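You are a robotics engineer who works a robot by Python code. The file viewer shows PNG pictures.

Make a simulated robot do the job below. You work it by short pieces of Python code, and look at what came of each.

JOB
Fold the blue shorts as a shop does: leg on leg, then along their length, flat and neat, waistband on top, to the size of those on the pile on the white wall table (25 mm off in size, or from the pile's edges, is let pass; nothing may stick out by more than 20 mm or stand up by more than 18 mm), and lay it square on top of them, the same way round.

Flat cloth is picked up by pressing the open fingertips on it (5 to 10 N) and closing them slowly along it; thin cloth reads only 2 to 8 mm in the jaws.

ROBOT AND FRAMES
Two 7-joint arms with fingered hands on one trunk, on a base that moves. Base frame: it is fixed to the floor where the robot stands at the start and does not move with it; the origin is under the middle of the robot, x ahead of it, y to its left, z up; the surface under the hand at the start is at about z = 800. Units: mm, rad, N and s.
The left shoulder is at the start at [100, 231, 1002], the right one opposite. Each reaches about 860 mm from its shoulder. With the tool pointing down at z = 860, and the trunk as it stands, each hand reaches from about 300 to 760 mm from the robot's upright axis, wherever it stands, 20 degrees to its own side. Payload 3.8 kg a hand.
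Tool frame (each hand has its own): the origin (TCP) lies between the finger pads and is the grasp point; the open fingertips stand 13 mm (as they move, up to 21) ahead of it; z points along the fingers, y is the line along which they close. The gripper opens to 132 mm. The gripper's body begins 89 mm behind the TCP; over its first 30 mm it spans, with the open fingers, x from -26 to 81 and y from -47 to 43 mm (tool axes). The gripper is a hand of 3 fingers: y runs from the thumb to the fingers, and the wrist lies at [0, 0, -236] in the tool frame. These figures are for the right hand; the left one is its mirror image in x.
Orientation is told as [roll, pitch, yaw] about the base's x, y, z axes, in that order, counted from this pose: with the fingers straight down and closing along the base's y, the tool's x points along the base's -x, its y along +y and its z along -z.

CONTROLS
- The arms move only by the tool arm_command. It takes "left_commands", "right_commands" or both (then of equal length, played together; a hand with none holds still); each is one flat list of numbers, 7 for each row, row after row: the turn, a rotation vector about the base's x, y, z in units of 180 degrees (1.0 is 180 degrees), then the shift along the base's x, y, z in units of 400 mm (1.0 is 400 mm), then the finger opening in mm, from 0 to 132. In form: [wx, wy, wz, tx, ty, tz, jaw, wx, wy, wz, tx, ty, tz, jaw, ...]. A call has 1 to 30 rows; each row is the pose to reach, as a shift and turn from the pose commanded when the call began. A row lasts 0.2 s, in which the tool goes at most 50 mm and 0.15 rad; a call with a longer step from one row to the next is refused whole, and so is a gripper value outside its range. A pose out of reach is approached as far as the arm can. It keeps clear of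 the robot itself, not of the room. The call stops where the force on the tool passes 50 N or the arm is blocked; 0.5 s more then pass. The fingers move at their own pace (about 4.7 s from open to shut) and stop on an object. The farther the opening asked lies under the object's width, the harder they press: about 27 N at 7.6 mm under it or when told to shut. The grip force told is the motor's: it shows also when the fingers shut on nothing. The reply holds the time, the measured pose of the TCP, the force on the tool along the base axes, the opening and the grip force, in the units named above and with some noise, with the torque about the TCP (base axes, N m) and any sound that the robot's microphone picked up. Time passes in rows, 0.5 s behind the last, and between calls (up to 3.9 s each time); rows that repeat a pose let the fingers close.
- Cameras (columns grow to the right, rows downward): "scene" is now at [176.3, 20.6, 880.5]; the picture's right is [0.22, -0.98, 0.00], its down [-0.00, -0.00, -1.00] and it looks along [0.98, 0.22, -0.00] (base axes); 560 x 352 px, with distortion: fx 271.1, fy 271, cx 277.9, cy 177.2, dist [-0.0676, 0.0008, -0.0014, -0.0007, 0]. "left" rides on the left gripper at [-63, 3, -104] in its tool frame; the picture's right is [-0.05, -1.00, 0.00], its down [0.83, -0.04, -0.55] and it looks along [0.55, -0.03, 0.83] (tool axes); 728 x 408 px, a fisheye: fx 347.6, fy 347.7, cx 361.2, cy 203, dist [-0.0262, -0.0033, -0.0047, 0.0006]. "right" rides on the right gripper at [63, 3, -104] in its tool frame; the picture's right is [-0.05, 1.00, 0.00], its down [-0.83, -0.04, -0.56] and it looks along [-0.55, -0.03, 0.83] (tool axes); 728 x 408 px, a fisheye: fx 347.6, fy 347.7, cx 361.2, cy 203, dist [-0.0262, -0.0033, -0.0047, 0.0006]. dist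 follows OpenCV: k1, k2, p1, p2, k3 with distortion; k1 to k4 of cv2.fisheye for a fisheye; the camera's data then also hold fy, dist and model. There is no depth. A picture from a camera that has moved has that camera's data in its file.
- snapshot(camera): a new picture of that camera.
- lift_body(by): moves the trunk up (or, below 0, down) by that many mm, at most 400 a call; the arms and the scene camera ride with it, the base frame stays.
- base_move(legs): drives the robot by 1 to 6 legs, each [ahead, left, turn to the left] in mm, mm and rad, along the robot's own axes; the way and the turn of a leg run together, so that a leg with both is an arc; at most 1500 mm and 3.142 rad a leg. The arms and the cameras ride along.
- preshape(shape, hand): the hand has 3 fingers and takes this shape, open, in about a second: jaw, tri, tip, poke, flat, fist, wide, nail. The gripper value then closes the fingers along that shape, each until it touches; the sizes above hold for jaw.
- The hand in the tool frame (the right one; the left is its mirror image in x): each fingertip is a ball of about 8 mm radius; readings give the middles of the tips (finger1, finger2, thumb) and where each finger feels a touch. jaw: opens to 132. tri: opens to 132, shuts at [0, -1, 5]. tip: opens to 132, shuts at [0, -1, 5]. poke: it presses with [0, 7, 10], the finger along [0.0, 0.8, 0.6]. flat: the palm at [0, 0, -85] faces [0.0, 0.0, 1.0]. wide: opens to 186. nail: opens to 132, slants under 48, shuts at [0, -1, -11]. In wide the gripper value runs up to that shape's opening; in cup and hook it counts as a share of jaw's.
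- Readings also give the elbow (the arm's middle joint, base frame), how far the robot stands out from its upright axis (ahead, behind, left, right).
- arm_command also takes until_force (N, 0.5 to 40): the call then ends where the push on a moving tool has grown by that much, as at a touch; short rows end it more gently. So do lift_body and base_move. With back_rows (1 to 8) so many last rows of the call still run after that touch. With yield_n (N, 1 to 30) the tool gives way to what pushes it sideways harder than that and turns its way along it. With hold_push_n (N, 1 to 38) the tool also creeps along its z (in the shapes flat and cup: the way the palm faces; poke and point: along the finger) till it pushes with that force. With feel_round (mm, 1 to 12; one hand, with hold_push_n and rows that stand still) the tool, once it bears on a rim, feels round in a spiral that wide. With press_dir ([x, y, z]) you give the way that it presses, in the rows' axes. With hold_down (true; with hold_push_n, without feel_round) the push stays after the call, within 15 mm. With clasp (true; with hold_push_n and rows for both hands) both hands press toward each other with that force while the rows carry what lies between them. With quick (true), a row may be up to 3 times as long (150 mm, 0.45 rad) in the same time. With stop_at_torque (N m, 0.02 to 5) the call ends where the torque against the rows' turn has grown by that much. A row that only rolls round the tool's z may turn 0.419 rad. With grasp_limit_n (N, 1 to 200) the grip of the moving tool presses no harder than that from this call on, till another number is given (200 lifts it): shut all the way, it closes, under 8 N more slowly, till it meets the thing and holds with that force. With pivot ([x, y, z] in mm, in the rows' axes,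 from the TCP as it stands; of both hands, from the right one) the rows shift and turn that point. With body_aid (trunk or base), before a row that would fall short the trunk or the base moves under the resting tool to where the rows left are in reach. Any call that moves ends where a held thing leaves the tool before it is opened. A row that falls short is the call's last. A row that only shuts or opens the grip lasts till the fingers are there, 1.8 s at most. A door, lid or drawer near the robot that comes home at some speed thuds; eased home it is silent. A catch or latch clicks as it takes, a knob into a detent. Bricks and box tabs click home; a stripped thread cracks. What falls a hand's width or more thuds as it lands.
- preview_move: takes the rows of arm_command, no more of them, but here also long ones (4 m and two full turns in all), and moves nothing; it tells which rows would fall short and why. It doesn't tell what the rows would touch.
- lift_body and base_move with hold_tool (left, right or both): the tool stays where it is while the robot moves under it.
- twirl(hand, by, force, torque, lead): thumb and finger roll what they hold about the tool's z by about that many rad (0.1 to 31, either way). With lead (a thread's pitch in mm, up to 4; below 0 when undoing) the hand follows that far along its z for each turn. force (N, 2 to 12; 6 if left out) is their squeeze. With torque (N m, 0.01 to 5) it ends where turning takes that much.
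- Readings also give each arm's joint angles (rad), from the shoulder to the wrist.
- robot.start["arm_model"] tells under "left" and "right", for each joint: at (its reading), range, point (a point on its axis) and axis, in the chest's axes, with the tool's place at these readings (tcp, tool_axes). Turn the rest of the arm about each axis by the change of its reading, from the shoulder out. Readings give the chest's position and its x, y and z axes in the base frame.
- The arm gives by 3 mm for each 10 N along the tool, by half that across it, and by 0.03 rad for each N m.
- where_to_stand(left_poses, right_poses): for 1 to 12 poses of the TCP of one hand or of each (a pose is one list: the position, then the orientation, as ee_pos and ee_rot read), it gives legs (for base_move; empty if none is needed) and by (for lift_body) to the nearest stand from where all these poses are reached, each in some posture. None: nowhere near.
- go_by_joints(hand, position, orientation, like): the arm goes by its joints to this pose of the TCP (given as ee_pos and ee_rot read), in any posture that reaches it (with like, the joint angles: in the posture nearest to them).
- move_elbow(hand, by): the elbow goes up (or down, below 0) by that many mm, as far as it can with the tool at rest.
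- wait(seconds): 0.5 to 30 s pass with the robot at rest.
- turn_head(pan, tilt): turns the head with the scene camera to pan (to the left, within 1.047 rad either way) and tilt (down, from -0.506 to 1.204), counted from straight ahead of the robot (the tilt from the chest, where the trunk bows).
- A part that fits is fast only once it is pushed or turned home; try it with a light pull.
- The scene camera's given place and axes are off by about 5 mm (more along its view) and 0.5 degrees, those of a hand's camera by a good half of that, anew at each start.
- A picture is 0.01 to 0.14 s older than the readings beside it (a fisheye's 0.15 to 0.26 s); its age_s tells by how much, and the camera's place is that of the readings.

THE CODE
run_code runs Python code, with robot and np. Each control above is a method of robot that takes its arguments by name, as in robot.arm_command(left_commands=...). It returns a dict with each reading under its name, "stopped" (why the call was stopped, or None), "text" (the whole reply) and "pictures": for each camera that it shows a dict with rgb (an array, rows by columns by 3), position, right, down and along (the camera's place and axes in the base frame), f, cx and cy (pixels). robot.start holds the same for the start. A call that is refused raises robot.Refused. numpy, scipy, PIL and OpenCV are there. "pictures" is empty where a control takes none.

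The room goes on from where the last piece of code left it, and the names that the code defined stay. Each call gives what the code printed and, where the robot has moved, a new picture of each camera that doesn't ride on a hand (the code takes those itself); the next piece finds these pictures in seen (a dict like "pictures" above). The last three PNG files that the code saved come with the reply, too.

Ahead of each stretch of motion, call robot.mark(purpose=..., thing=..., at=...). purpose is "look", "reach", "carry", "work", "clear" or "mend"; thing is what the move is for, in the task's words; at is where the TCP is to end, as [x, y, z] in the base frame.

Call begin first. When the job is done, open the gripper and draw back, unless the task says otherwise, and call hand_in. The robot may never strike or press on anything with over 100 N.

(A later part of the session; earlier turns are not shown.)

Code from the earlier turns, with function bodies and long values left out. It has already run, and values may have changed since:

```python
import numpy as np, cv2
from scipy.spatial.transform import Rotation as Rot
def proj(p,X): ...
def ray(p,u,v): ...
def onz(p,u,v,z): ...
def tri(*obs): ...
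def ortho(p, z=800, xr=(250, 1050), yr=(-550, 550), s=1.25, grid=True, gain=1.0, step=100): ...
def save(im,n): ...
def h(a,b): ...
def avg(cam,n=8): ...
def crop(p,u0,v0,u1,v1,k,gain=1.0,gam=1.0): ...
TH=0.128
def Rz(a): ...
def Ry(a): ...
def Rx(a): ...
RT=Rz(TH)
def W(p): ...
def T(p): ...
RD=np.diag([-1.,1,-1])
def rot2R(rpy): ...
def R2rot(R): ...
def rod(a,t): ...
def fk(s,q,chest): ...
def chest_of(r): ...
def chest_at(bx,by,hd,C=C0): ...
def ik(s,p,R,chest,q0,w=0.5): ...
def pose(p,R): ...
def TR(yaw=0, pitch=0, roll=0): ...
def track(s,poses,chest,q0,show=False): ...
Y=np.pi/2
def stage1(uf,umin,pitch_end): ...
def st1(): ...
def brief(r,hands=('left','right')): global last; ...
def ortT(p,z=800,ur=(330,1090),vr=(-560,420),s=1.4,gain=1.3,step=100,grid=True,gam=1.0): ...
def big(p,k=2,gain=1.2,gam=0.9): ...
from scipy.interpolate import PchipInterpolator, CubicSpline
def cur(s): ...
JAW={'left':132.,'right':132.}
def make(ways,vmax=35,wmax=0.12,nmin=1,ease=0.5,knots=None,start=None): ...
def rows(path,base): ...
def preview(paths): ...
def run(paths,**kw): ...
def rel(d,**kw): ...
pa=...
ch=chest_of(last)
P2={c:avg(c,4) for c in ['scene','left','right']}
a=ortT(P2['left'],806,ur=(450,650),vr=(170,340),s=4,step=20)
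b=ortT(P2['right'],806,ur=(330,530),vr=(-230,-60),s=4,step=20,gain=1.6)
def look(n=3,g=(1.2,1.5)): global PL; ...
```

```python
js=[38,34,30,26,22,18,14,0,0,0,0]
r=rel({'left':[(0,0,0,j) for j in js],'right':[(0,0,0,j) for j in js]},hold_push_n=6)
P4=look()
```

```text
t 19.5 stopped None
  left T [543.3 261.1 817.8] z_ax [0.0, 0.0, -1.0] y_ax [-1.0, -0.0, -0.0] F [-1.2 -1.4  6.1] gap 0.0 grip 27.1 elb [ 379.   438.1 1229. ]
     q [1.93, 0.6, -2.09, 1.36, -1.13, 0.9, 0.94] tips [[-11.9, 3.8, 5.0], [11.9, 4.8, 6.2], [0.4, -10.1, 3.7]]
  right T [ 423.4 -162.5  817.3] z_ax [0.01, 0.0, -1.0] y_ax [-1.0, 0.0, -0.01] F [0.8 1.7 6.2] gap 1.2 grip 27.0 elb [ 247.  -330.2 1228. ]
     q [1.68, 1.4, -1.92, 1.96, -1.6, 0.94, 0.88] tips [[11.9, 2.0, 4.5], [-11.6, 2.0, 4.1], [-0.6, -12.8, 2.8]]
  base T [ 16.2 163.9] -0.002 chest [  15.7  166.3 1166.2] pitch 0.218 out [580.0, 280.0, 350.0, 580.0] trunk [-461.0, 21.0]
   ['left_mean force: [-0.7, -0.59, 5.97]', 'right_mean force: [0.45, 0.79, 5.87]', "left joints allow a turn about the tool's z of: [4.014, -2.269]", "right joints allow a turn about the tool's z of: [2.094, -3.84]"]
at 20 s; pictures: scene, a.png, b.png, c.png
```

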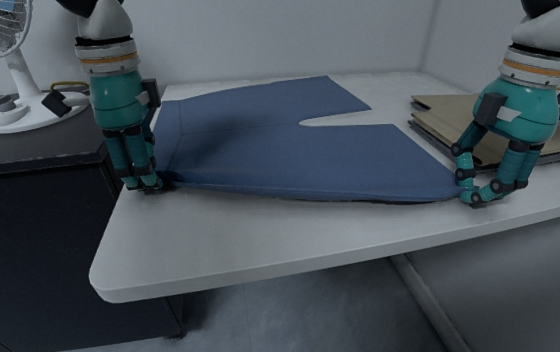

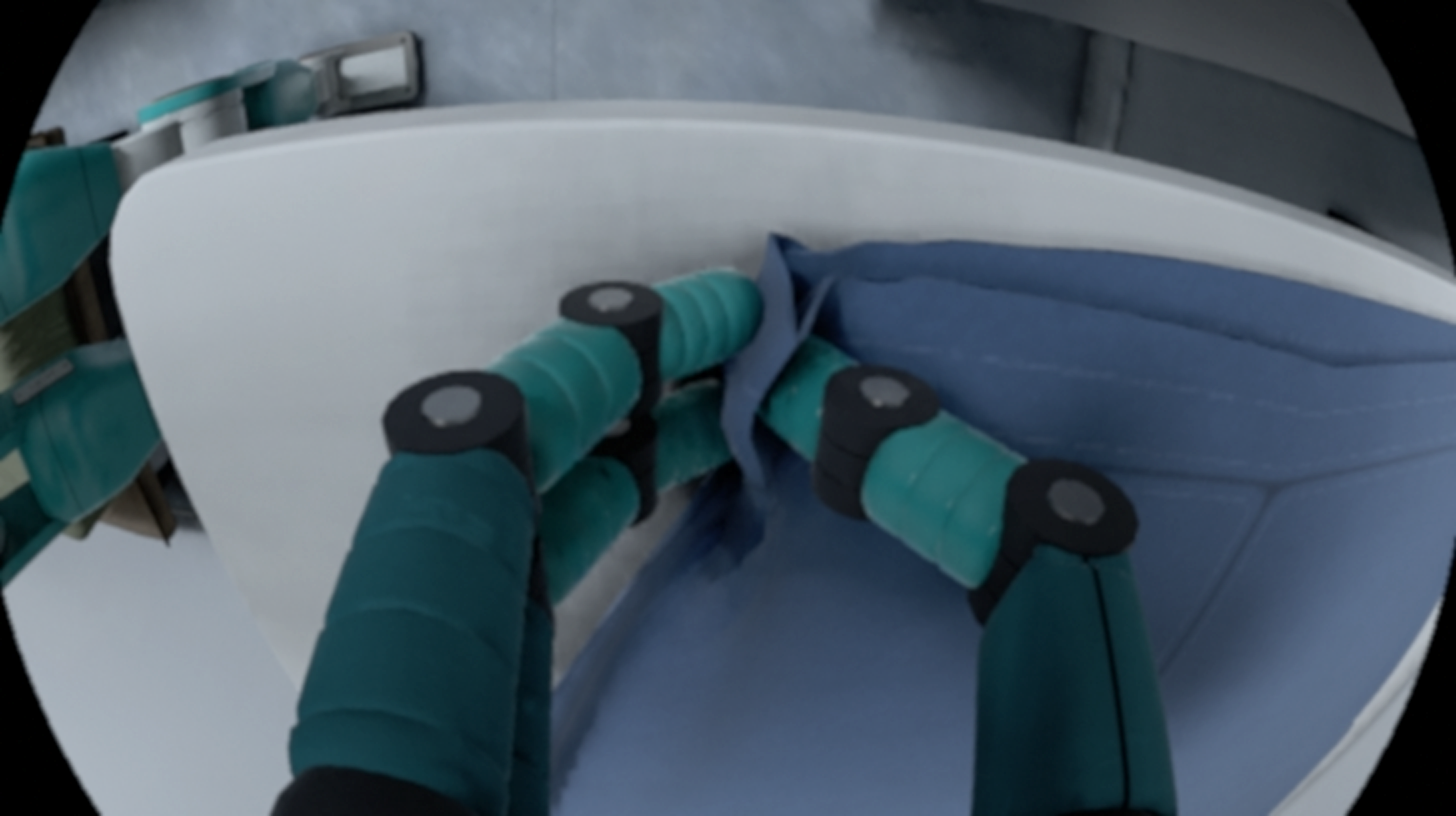

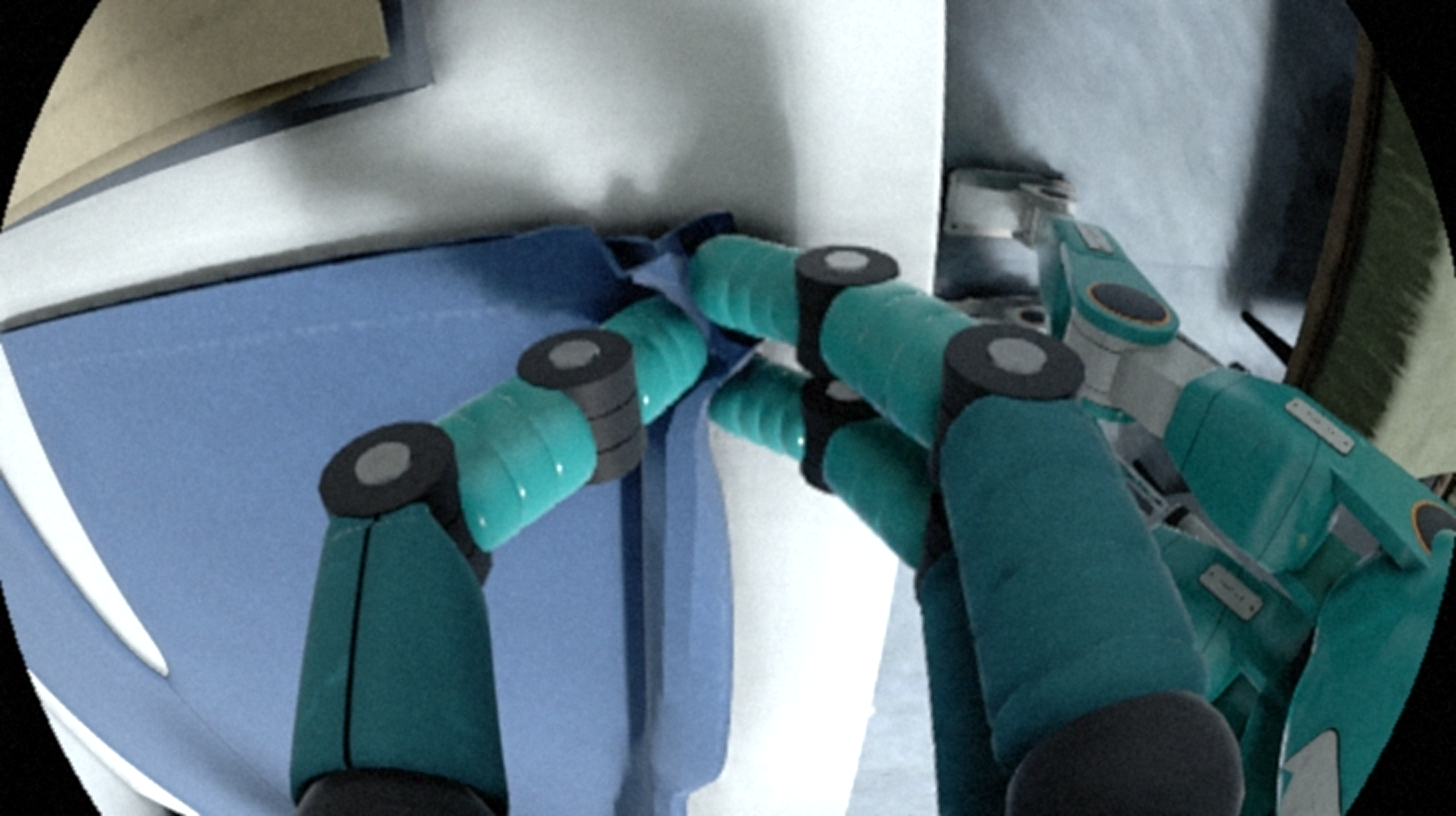

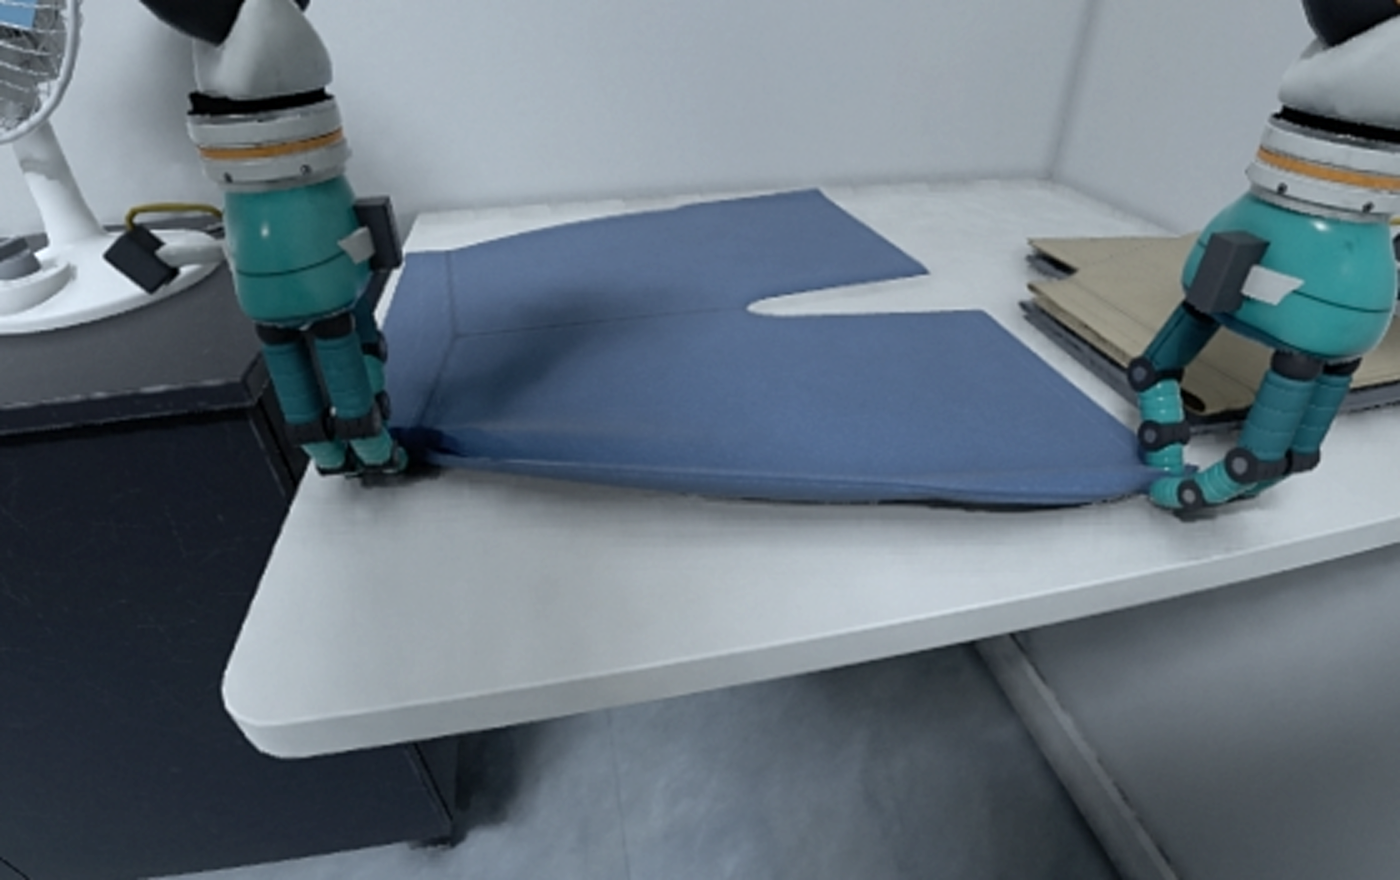

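```python
def pairLR(u,z,phi,vl=261,vr=-159,d=120,pl=0,pr=0,j=0):
    f=np.radians(phi)
    return (W([u,vl,z]),TR(Y,pl),j),(W([u-d*np.cos(f),vr,z+d*np.sin(f)]),TR(Y,pr),j)
ws=[pairLR(528,850,8),pairLR(450,900,25,pr=0.05),pairLR(368,938,48,pr=0.1)]
pa=make({'left':[w[0] for w in ws],'right':[w[1] for w in ws]},vmax=22,wmax=0.1)
preview(pa)
ch=chest_of(last)
for s in pa: o=track(s,[(p,R) for p,R,j in pa[s][::4]+pa[s][-1:]],ch,last[s+'_joint angles'],True)
print([round(float(np.linalg.norm(a[0]-b[0])),1) for a,b in zip(pa['left'],pa['right'])])
```

```text
16 rows; every row is in reach
left fingertips at the last pose, as now bent (base frame): [[326.0, 317.0, 930.0], [328.0, 293.0, 929.0], [342.0, 307.0, 932.0]]
right fingertips at the last pose, as now bent (base frame): [[304.0, -134.0, 1020.0], [301.0, -110.0, 1020.0], [317.0, -120.0, 1020.0]]
left [541.6 261.1 823.9] err 0.0 0.00 [1.94, 0.61, -2.09, 1.38, -1.12, 0.91, 0.95] elb [ 377.6  440.3 1234.1] wr [ 541.3  260.4 1060.2]
left [520.3 261.  858.4] err 0.0 0.00 [2.03, 0.68, -2.09, 1.52, -1.13, 0.91, 1.01] elb [ 368.8  452.7 1267. ] wr [ 520.4  261.  1094.7]
left [460.5 261.  894.5] err 0.0 0.00 [2.17, 0.77, -2.13, 1.82, -1.18, 0.87, 1.19] elb [ 348.9  469.1 1314.2] wr [ 460.6  261.  1130.7]
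left [399.9 261.  924.6] err 0.0 0.00 [2.3, 0.83, -2.14, 2.06, -1.21, 0.84, 1.37] elb [ 326.7  479.1 1351.8] wr [ 400.   261.  1160.8]
left [368. 261. 938.] err 0.0 0.00 [2.36, 0.85, -2.14, 2.18, -1.23, 0.83, 1.46] elb [ 314.9  481.9 1368.7] wr [ 368.1  261.  1174.3]
right [ 421.7 -161.7  826.5] err 0.0 0.00 [1.7, 1.41, -1.92, 1.98, -1.59, 0.96, 0.88] elb [ 241.8 -331.6 1232.9] wr [ 420.2 -162.1 1062.8]
right [ 402.  -158.4  880.2] err 0.0 0.00 [1.8, 1.52, -1.89, 2.1, -1.52, 1.08, 0.89] elb [ 214.2 -343.2 1256.7] wr [ 403.  -158.4 1116.6]
right [ 349.4 -158.9  940.6] err 0.0 0.00 [1.91, 1.69, -1.83, 2.28, -1.42, 1.25, 0.89] elb [ 162.5 -361.2 1275.4] wr [ 359.6 -159.  1176.7]
right [ 306.9 -159.   998.6] err 0.0 0.00 [2.03, 1.83, -1.75, 2.38, -1.26, 1.43, 0.89] elb [ 120.1 -370.6 1282.6] wr [ 325.9 -159.1 1234.2]
right [ 287.7 -159.  1027.2] err 0.0 0.00 [2.1, 1.88, -1.7, 2.4, -1.17, 1.53, 0.89] elb [ 103.6 -373.2 1283.6] wr [ 311.3 -159.1 1262.3]
[439.4, 438.6, 437.7, 436.9, 436.3, 436.2, 436.4, 436.6, 436.8, 436.8, 436.6, 436.5, 436.5, 436.5, 436.7, 436.8]
at 20 s; pictures: scene
```

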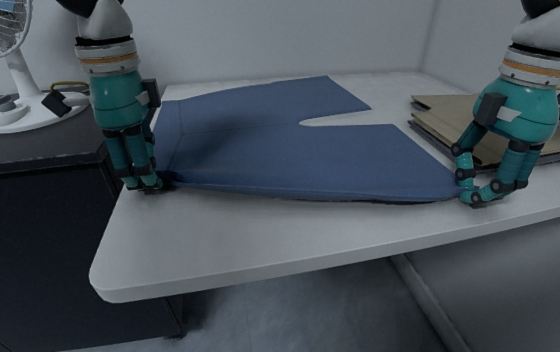

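```python
robot.mark(purpose='work',thing='blue shorts: fold leg on leg',at=W([368,261,938]).tolist())
pa=make({'left':[w[0] for w in ws[:2]],'right':[w[1] for w in ws[:2]]},vmax=22,wmax=0.1)
r=run(pa)
P5=look()
```

```text
t 22.3 stopped None
  left T [450.1 261.1 896.4] z_ax [0.0, -0.0, -1.0] y_ax [-1.0, -0.0, -0.0] F [-0.5 -1.3  0. ] gap 0.0 grip 27.0 elb [ 347.3  473.5 1317.8]
     q [2.18, 0.78, -2.12, 1.87, -1.2, 0.86, 1.24] tips [[-11.9, 3.8, 5.0], [11.7, 3.7, 5.0], [-0.7, -9.0, 3.4]]
  right T [ 340.9 -159.   947.6] z_ax [-0.05, 0.0, -1.0] y_ax [-1.0, 0.0, 0.05] F [ 0.6  1.3 -0.9] gap 0.8 grip 26.9 elb [ 154.6 -364.6 1274. ]
     q [1.9, 1.72, -1.79, 2.31, -1.4, 1.28, 0.89] tips [[12.3, 1.7, 4.9], [-11.6, 2.0, 4.1], [-0.6, -12.8, 2.8]]
  base T [ 16.2 163.9] -0.002 chest [  17.   166.4 1166.1] pitch 0.219 out [490.0, 280.0, 380.0, 610.0] trunk [-461.0, 21.0]
   ["left joints allow a turn about the tool's z of: [4.189, -2.094]", "right joints allow a turn about the tool's z of: [2.094, -3.84]"]
at 23 s; pictures: scene, a.png, b.png, c.png
```

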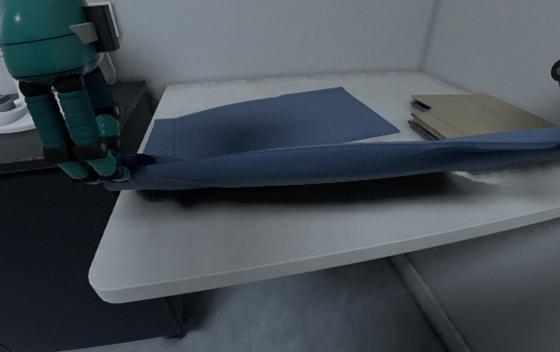

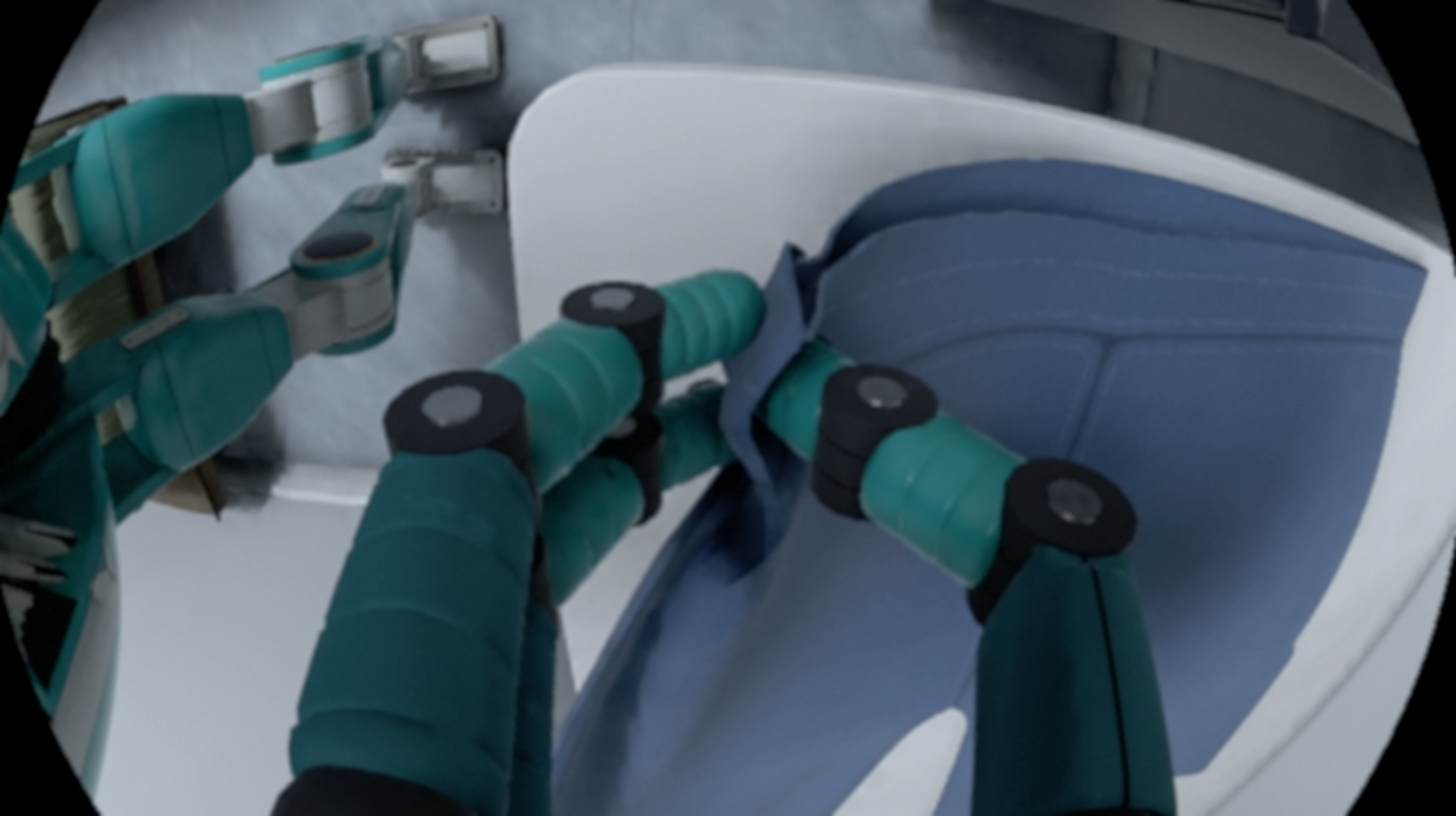

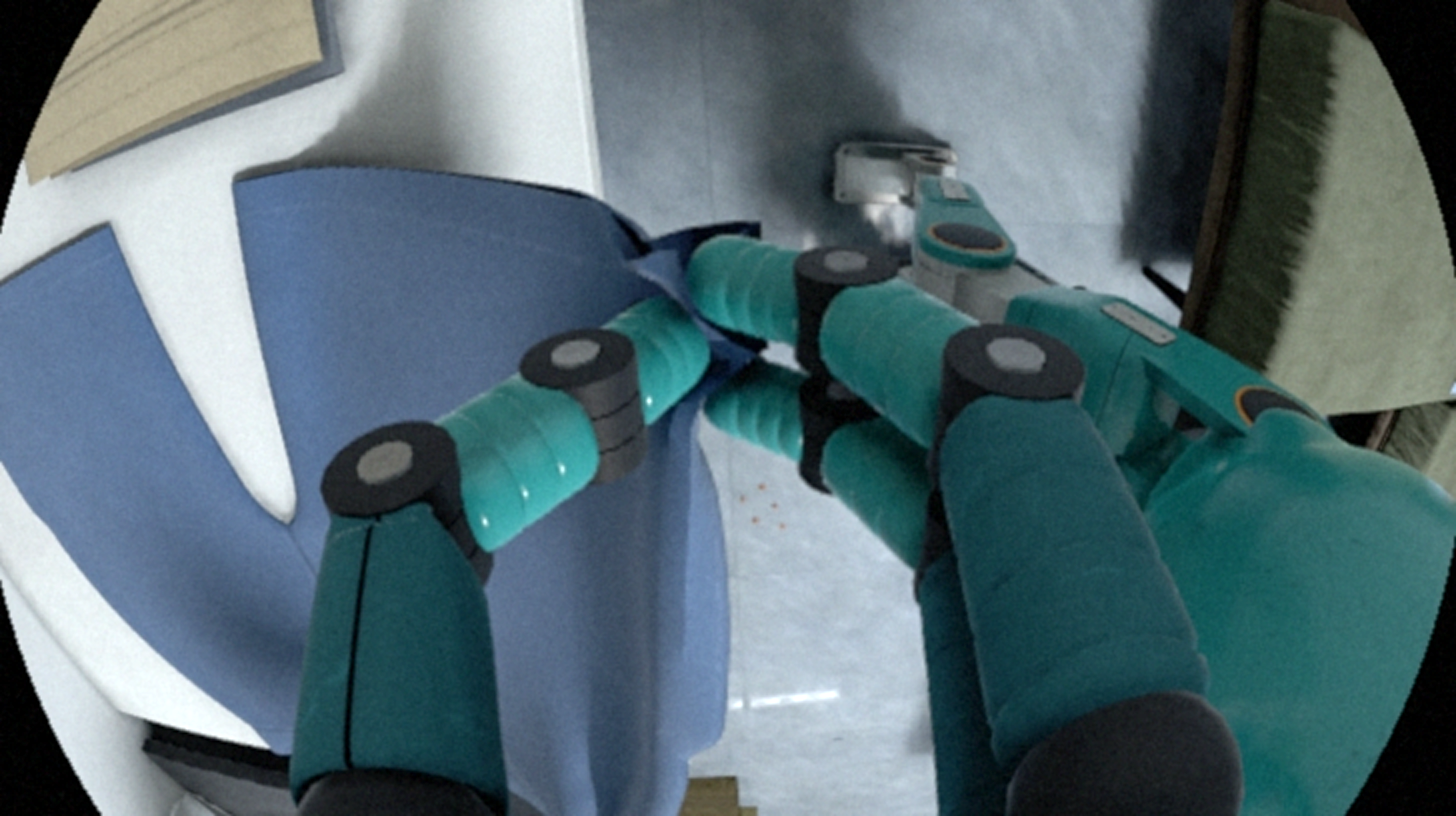

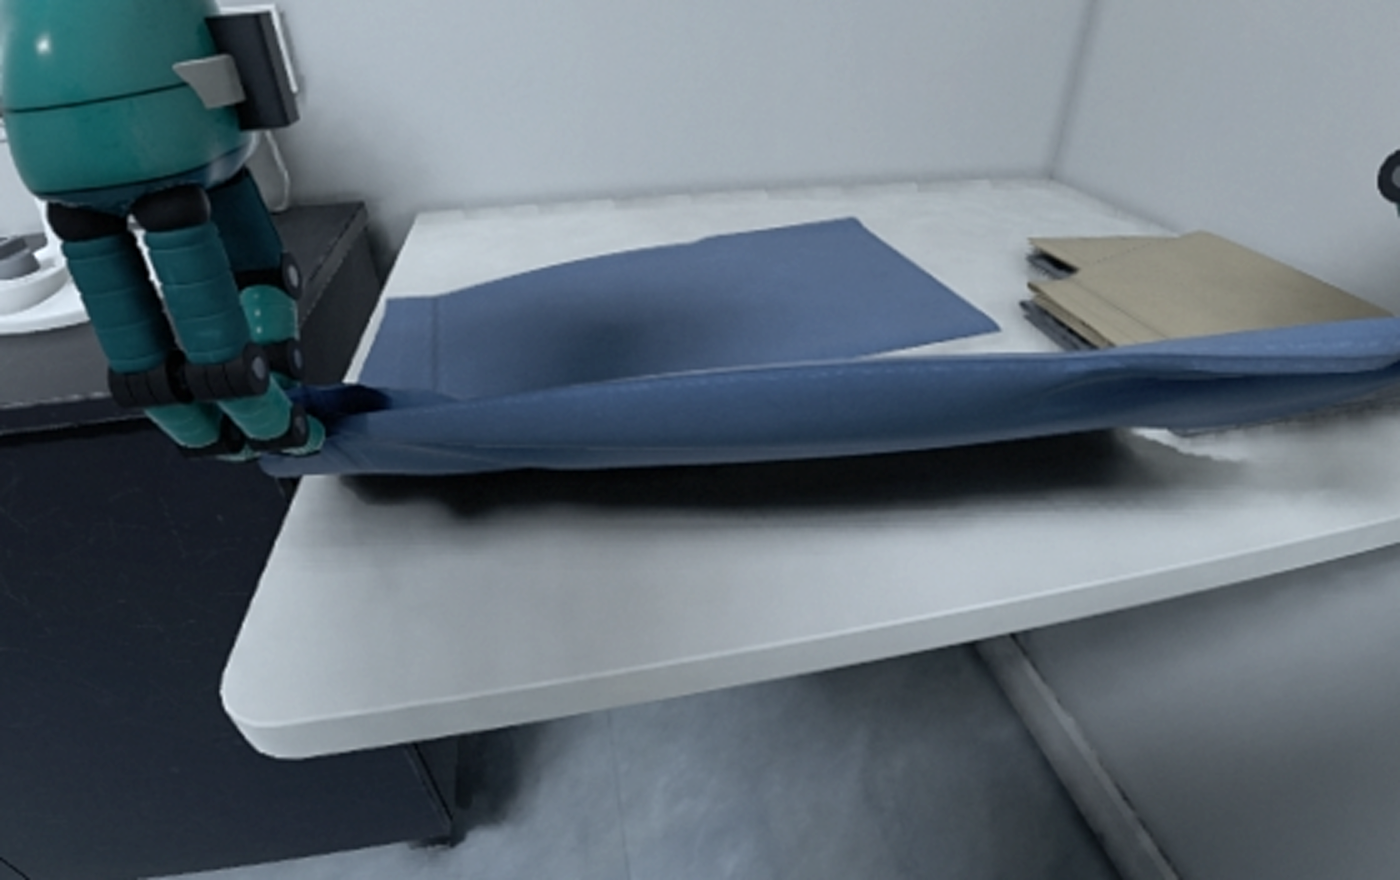

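```python
def orth3(P,z=804,ur=(380,1000),vr=(-330,380),s=1.35,names=('scene','left','right')):
    for c,n in zip(names,'abc'): save(ortT(P[c],z,ur=ur,vr=vr,s=s,step=50,gain=1.4),n+'.png')
orth3(P5)
```

```text
at 23 s; pictures: a.png, b.png, c.png
```

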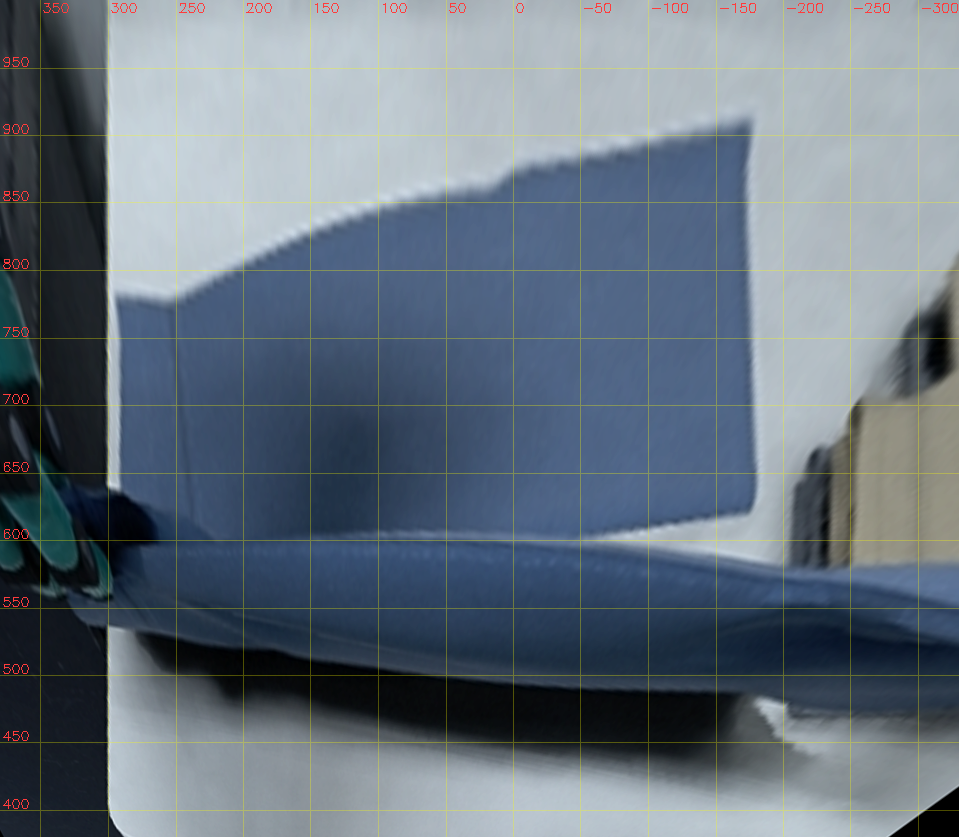

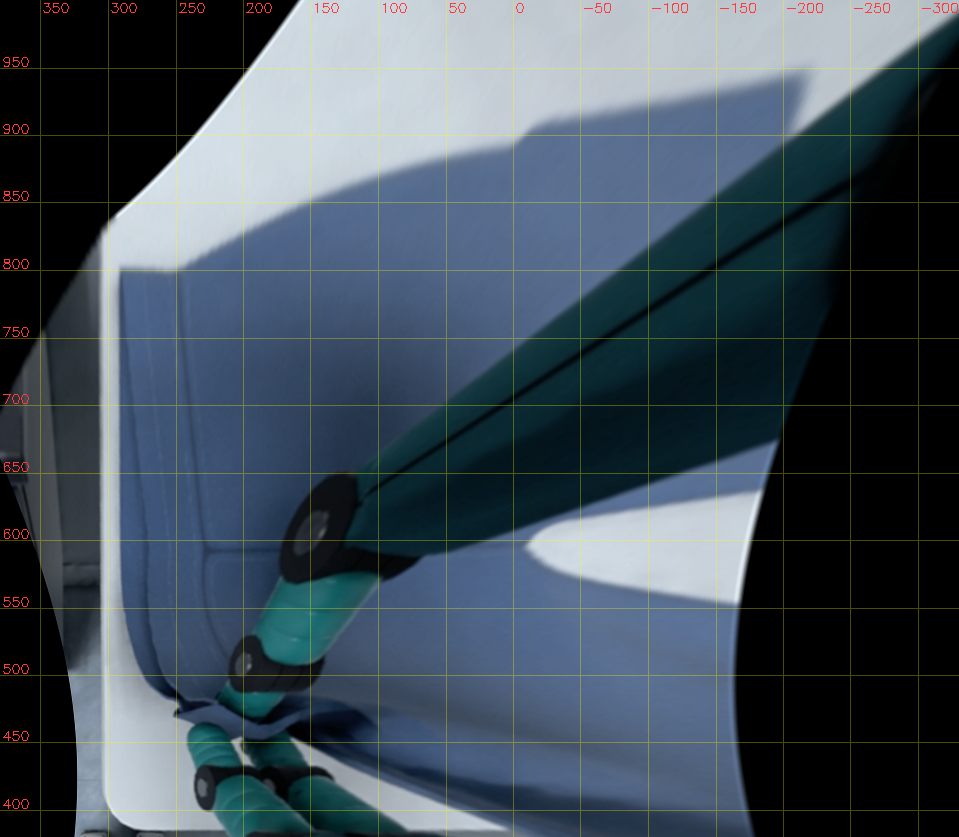

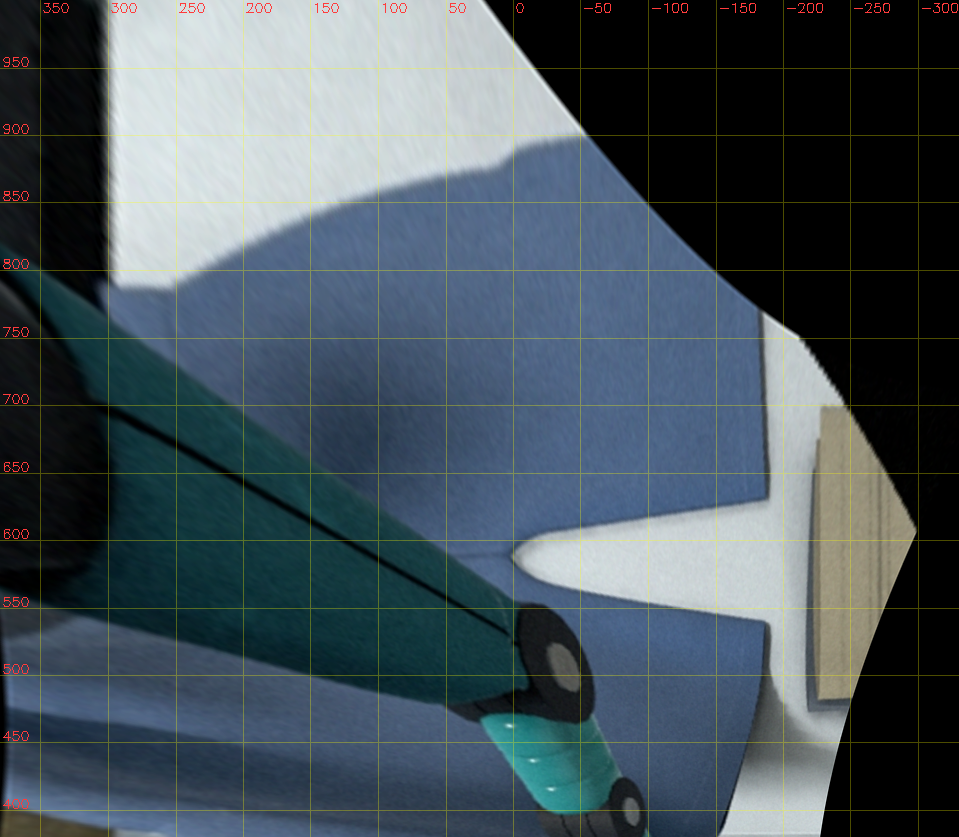

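```python
b=last['robot x, y, heading']; Cn=chest_of(last)
CL=(Rz(-b[2])@(Cn[0]-[b[0],b[1],0]),Rz(-b[2])@Cn[1])   # chest in robot axes, trunk up
def chestT(bu,bv,hd,C=None):
    C=C or CL
    p=W([bu,bv,0]); return (Rz(TH+hd)@C[0]+p,Rz(TH+hd)@C[1])
def TRb(yaw,beta,gam):  # beta: fingers towards -v ; gam: fingers towards -u
    return RT@Rx(-np.radians(beta))@Ry(np.radians(gam))@Rz(yaw)@RD
print(T(TRb(Y,45,10)[:,2]))
K=[(-150,1290,60),(-340,1270,60),(-400,1190,55),(-425,1100,50),(-350,950,35),(-245,848,10)]
res=[]
qn={s:np.array(last[s+'_joint angles']) for s in ['left','right']}
for bu in [120,170,220]:
  for bv in [-20,40,100]:
    for hd in [-15,-30,-45]:
        ch=chestT(bu,bv,np.radians(hd)); o={}
        for s,u,g in [('left',635,10),('right',500,-10)]:
            o[s]=track(s,[(W([u,v,z]),TRb(Y,be,g)) for v,z,be in K],ch,P0q[s] if False else np.array([2.2,1.0,-1.8,1.4,-1.0,1.3,0.9]))
        eL=max(x[1] for x in o['left']); eR=max(x[1] for x in o['right'])
        dl=max(np.linalg.norm(x[3][5]-x[3][1]) for x in o['left']); dr=max(np.linalg.norm(x[3][5]-x[3][1]) for x in o['right'])
        ev=min(T(x[3][3])[1] for x in o['right'])
        print(bu,bv,hd,'err %.0f %.0f'%(eL,eR),'d %.0f %.0f'%(dl,dr),'r elbow v %.0f'%ev,'q6R %.2f'%max(x[0][5] for x in o['right']))
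```

```text
[-0.2 -0.7 -0.7]
120 -20 -15 err 6 0 d 623 517 r elbow v -405 q6R 2.00
120 -20 -30 err 0 0 d 575 553 r elbow v -398 q6R 1.97
120 -20 -45 err 0 0 d 513 580 r elbow v -367 q6R 1.90
120 40 -15 err 28 0 d 623 485 r elbow v -398 q6R 2.00
120 40 -30 err 0 0 d 620 524 r elbow v -377 q6R 1.91
120 40 -45 err 0 0 d 557 556 r elbow v -338 q6R 1.81
120 100 -15 err 55 0 d 623 458 r elbow v -373 q6R 1.98
120 100 -30 err 21 0 d 623 501 r elbow v -347 q6R 1.86
120 100 -45 err 0 0 d 604 538 r elbow v -307 q6R 1.74
170 -20 -15 err 0 4 d 602 481 r elbow v -427 q6R 2.00
170 -20 -30 err 0 0 d 542 515 r elbow v -419 q6R 2.00
170 -20 -45 err 0 0 d 480 540 r elbow v -402 q6R 1.96
170 40 -15 err 12 0 d 623 449 r elbow v -416 q6R 2.00
170 40 -30 err 0 0 d 589 484 r elbow v -399 q6R 1.94
170 40 -45 err 0 0 d 527 514 r elbow v -365 q6R 1.83
170 100 -15 err 38 0 d 623 419 r elbow v -392 q6R 2.00
170 100 -30 err 7 0 d 623 459 r elbow v -369 q6R 1.89
170 100 -45 err 0 0 d 576 494 r elbow v -332 q6R 1.77
220 -20 -15 err 0 18 d 570 440 r elbow v -461 q6R 2.00
220 -20 -30 err 0 8 d 511 473 r elbow v -442 q6R 2.00
220 -20 -45 err 0 2 d 450 499 r elbow v -430 q6R 2.00
220 40 -15 err 0 11 d 618 410 r elbow v -444 q6R 2.00
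220 40 -30 err 0 0 d 560 447 r elbow v -419 q6R 1.97
220 40 -45 err 0 0 d 499 474 r elbow v -394 q6R 1.89
220 100 -15 err 23 5 d 623 382 r elbow v -413 q6R 2.00
220 100 -30 err 0 0 d 612 420 r elbow v -389 q6R 1.93
220 100 -45 err 0 0 d 551 452 r elbow v -355 q6R 1.80
at 23 s; pictures: none, as the robot has not moved
```

```python
robot.mark(purpose='work',thing='blue shorts: fold leg on leg',at=W([425,261,965]).tolist())
ws=[pairLR(383,930,48,pr=0.08),pairLR(392,948,65,pr=0.03),pairLR(428,965,88,pr=0.0,d=121)]
pa=make({'left':[w[0] for w in ws],'right':[w[1] for w in ws]},vmax=22,wmax=0.1,knots=[0,5,7,11])
print([round(float(np.linalg.norm(a[0]-b[0])),1) for a,b in zip(pa['left'],pa['right'])])
preview(pa)
r=run(pa)
P6=look()
```

```text
[437.0, 436.8, 436.5, 436.1, 435.7, 435.4, 435.4, 435.7, 436.5, 437.3, 437.1, 436.8, 436.7, 436.8, 436.9, 437.1, 437.2, 437.2, 437.2, 437.1]
20 rows; every row is in reach
left fingertips at the last pose, as now bent (base frame): [[386.0, 325.0, 960.0], [389.0, 301.0, 960.0], [400.0, 314.0, 962.0]]
right fingertips at the last pose, as now bent (base frame): [[441.0, -117.0, 1082.0], [437.0, -93.0, 1082.0], [452.0, -103.0, 1083.0]]
t 27.6 stopped None
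  left T [427.7 260.8 964.8] z_ax [-0.01, -0.0, -1.0] y_ax [-1.0, -0.0, 0.01] F [-0.5 -1.3 -0.5] gap 0.0 grip 26.9 elb [ 319.2  490.3 1359.1]
     q [2.32, 0.87, -2.07, 1.96, -1.09, 0.97, 1.22] tips [[-11.9, 3.8, 5.0], [11.7, 3.7, 5.0], [-0.7, -9.0, 3.4]]
  right T [ 423.5 -158.7 1085.2] z_ax [-0.01, -0.01, -1.0] y_ax [-1.0, -0.0, 0.01] F [ 0.1  1.3 -0.9] gap 0.8 grip 27.2 elb [ 188.2 -338.9 1306.1]
     q [2.1, 1.59, -1.62, 1.93, -1.17, 1.59, 0.74] tips [[12.3, 1.7, 4.9], [-11.6, 2.0, 4.1], [-0.6, -12.8, 2.8]]
  base T [ 16.3 163.9] -0.002 chest [  16.7  166.3 1166.3] pitch 0.218 out [470.0, 280.0, 400.0, 580.0] trunk [-461.0, 21.0]
   ["left joints allow a turn about the tool's z of: [4.363, -2.269]", "right joints allow a turn about the tool's z of: [2.269, -3.665]"]
at 29 s; pictures: scene, a.png, b.png, c.png
```

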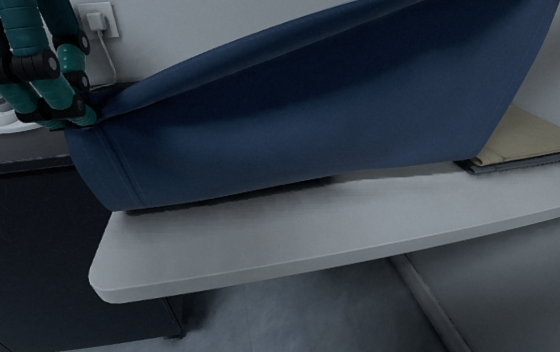

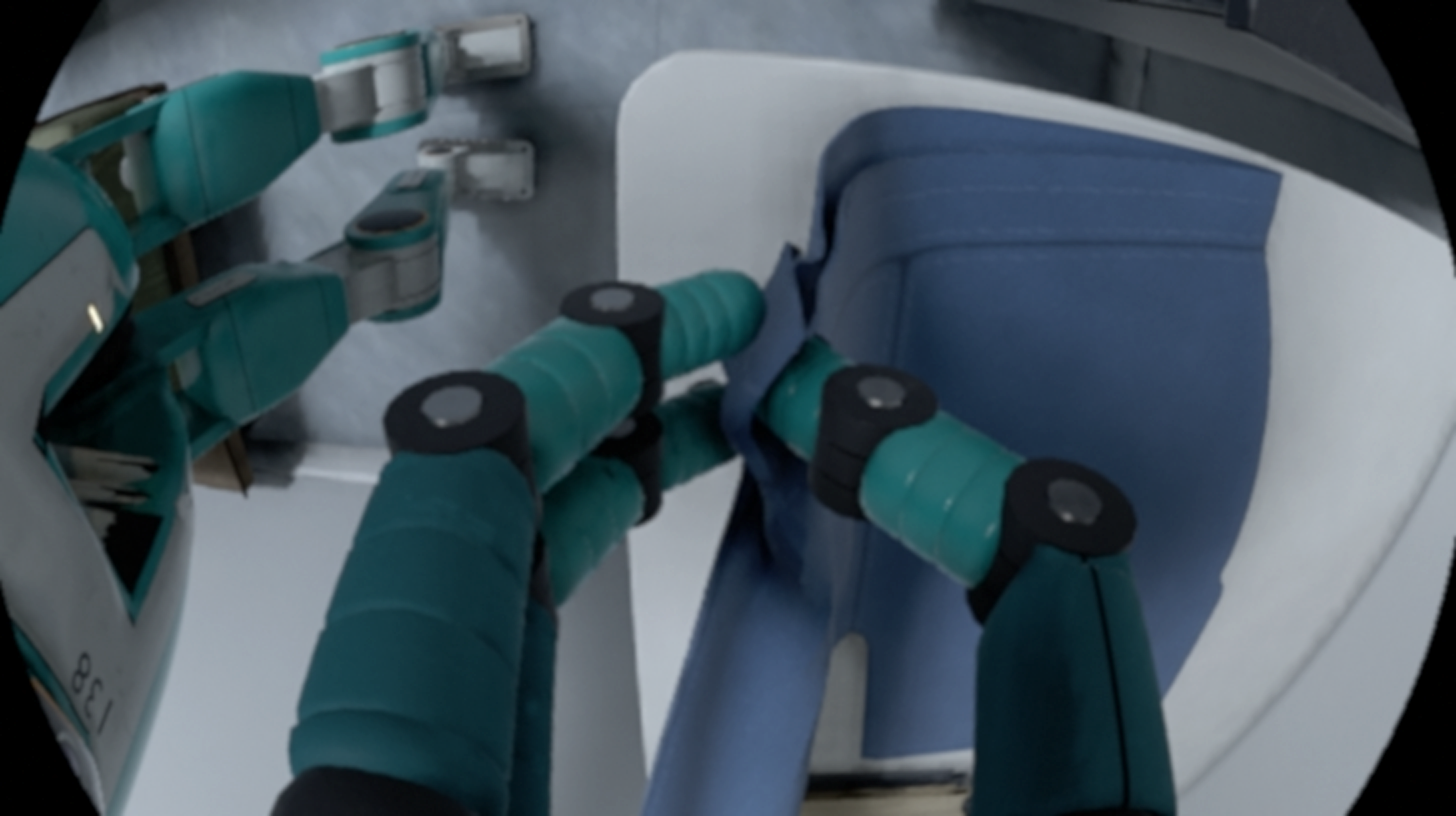

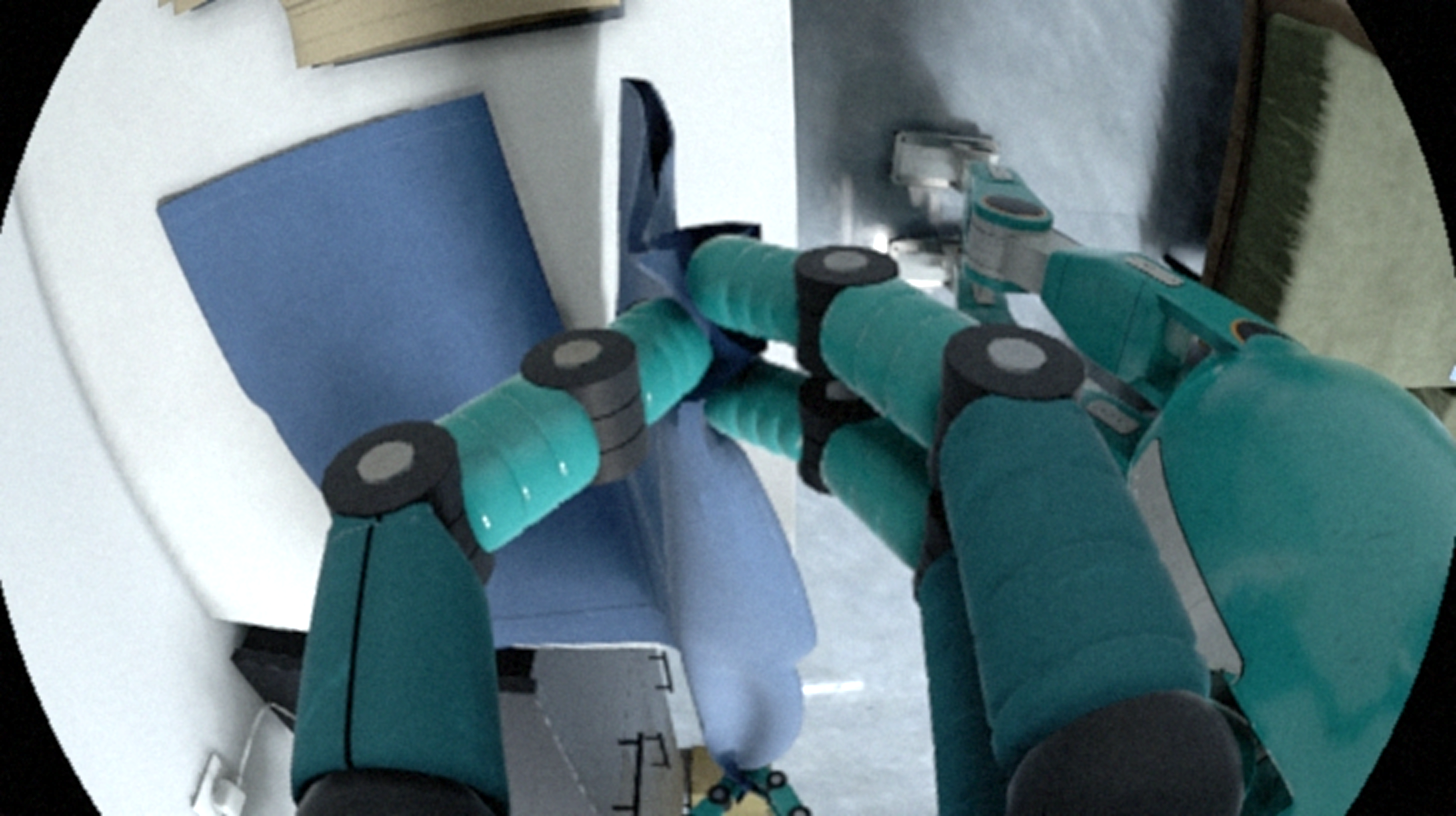

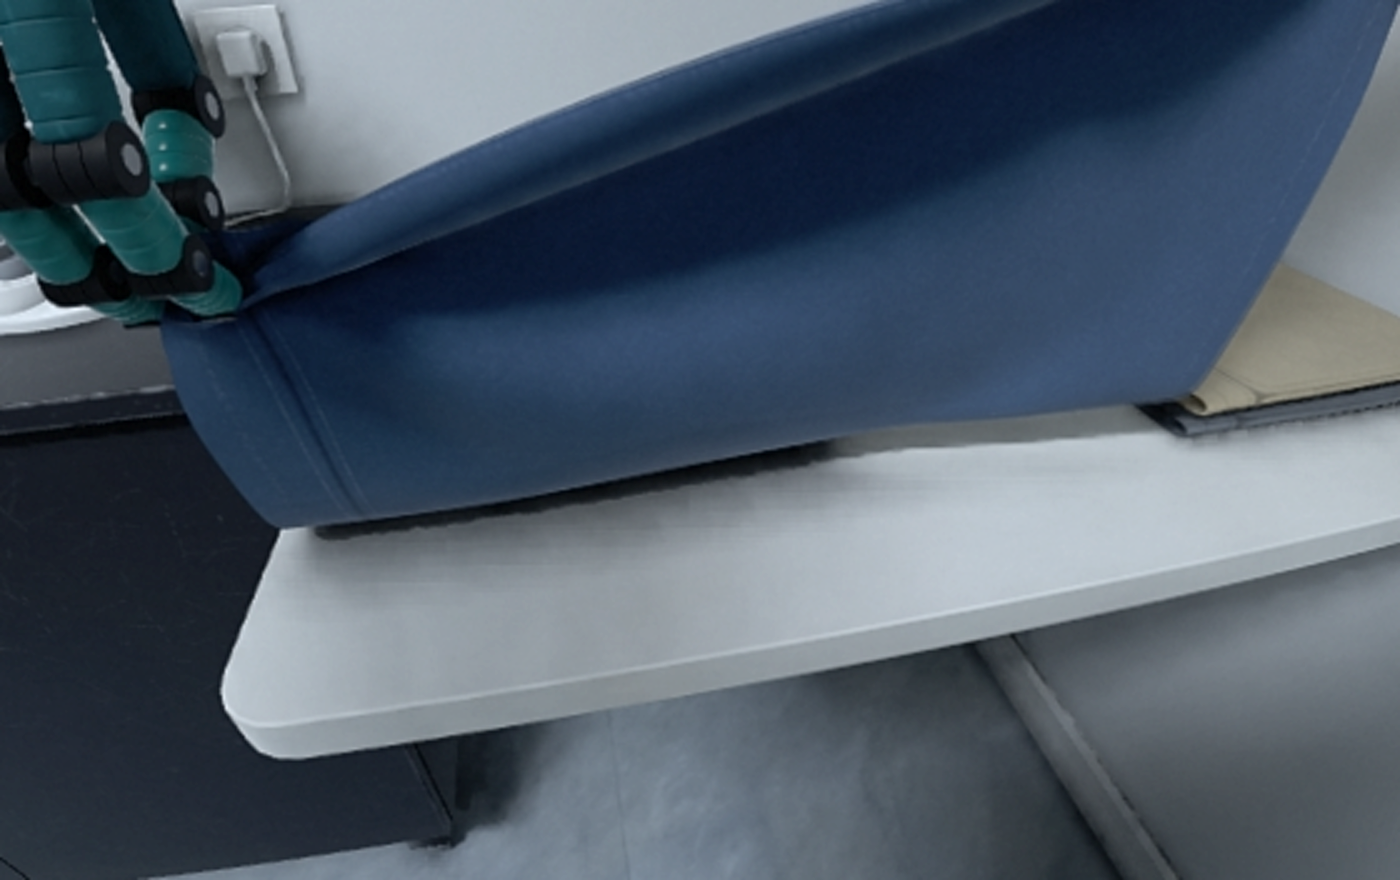

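```python
orth3(P6,ur=(360,900),vr=(-300,380),s=1.6,names=('left','right'))
L,R_=P6['left'],P6['right']
print('far waist', [T(onz(L,*h(1281,175),z)) for z in (803,808,812)])
print('far hem outer', [T(onz(R_,*h(158,208),z)) for z in (803,808,812)])
print('far hem inner', [T(onz(R_,*h(483,94),z)) for z in (803,806)])
X,e=tri((L,*h(864,757)),(R_,*h(483,94))); print(T(X),e)
print('centre at waistband seam',T(onz(L,*h(905,256),808)))
```

```text
far waist [array([701.7, 298.4, 803. ]), array([696.5, 298.9, 808. ]), array([692.4, 299.3, 812. ])]
far hem outer [array([ 842.2, -164.6,  803. ]), array([ 836.8, -165.3,  808. ]), array([ 832.4, -165.9,  812. ])]
far hem inner [array([ 557.5, -185.3,  803. ]), array([ 556.4, -185.5,  806. ])]
[ 559.7 -185.4  809.6] [array([-2.5, -0.6]), array([-3.7,  1.1])]
centre at waistband seam [503.  226.7 808. ]
at 29 s; pictures: a.png, b.png
```

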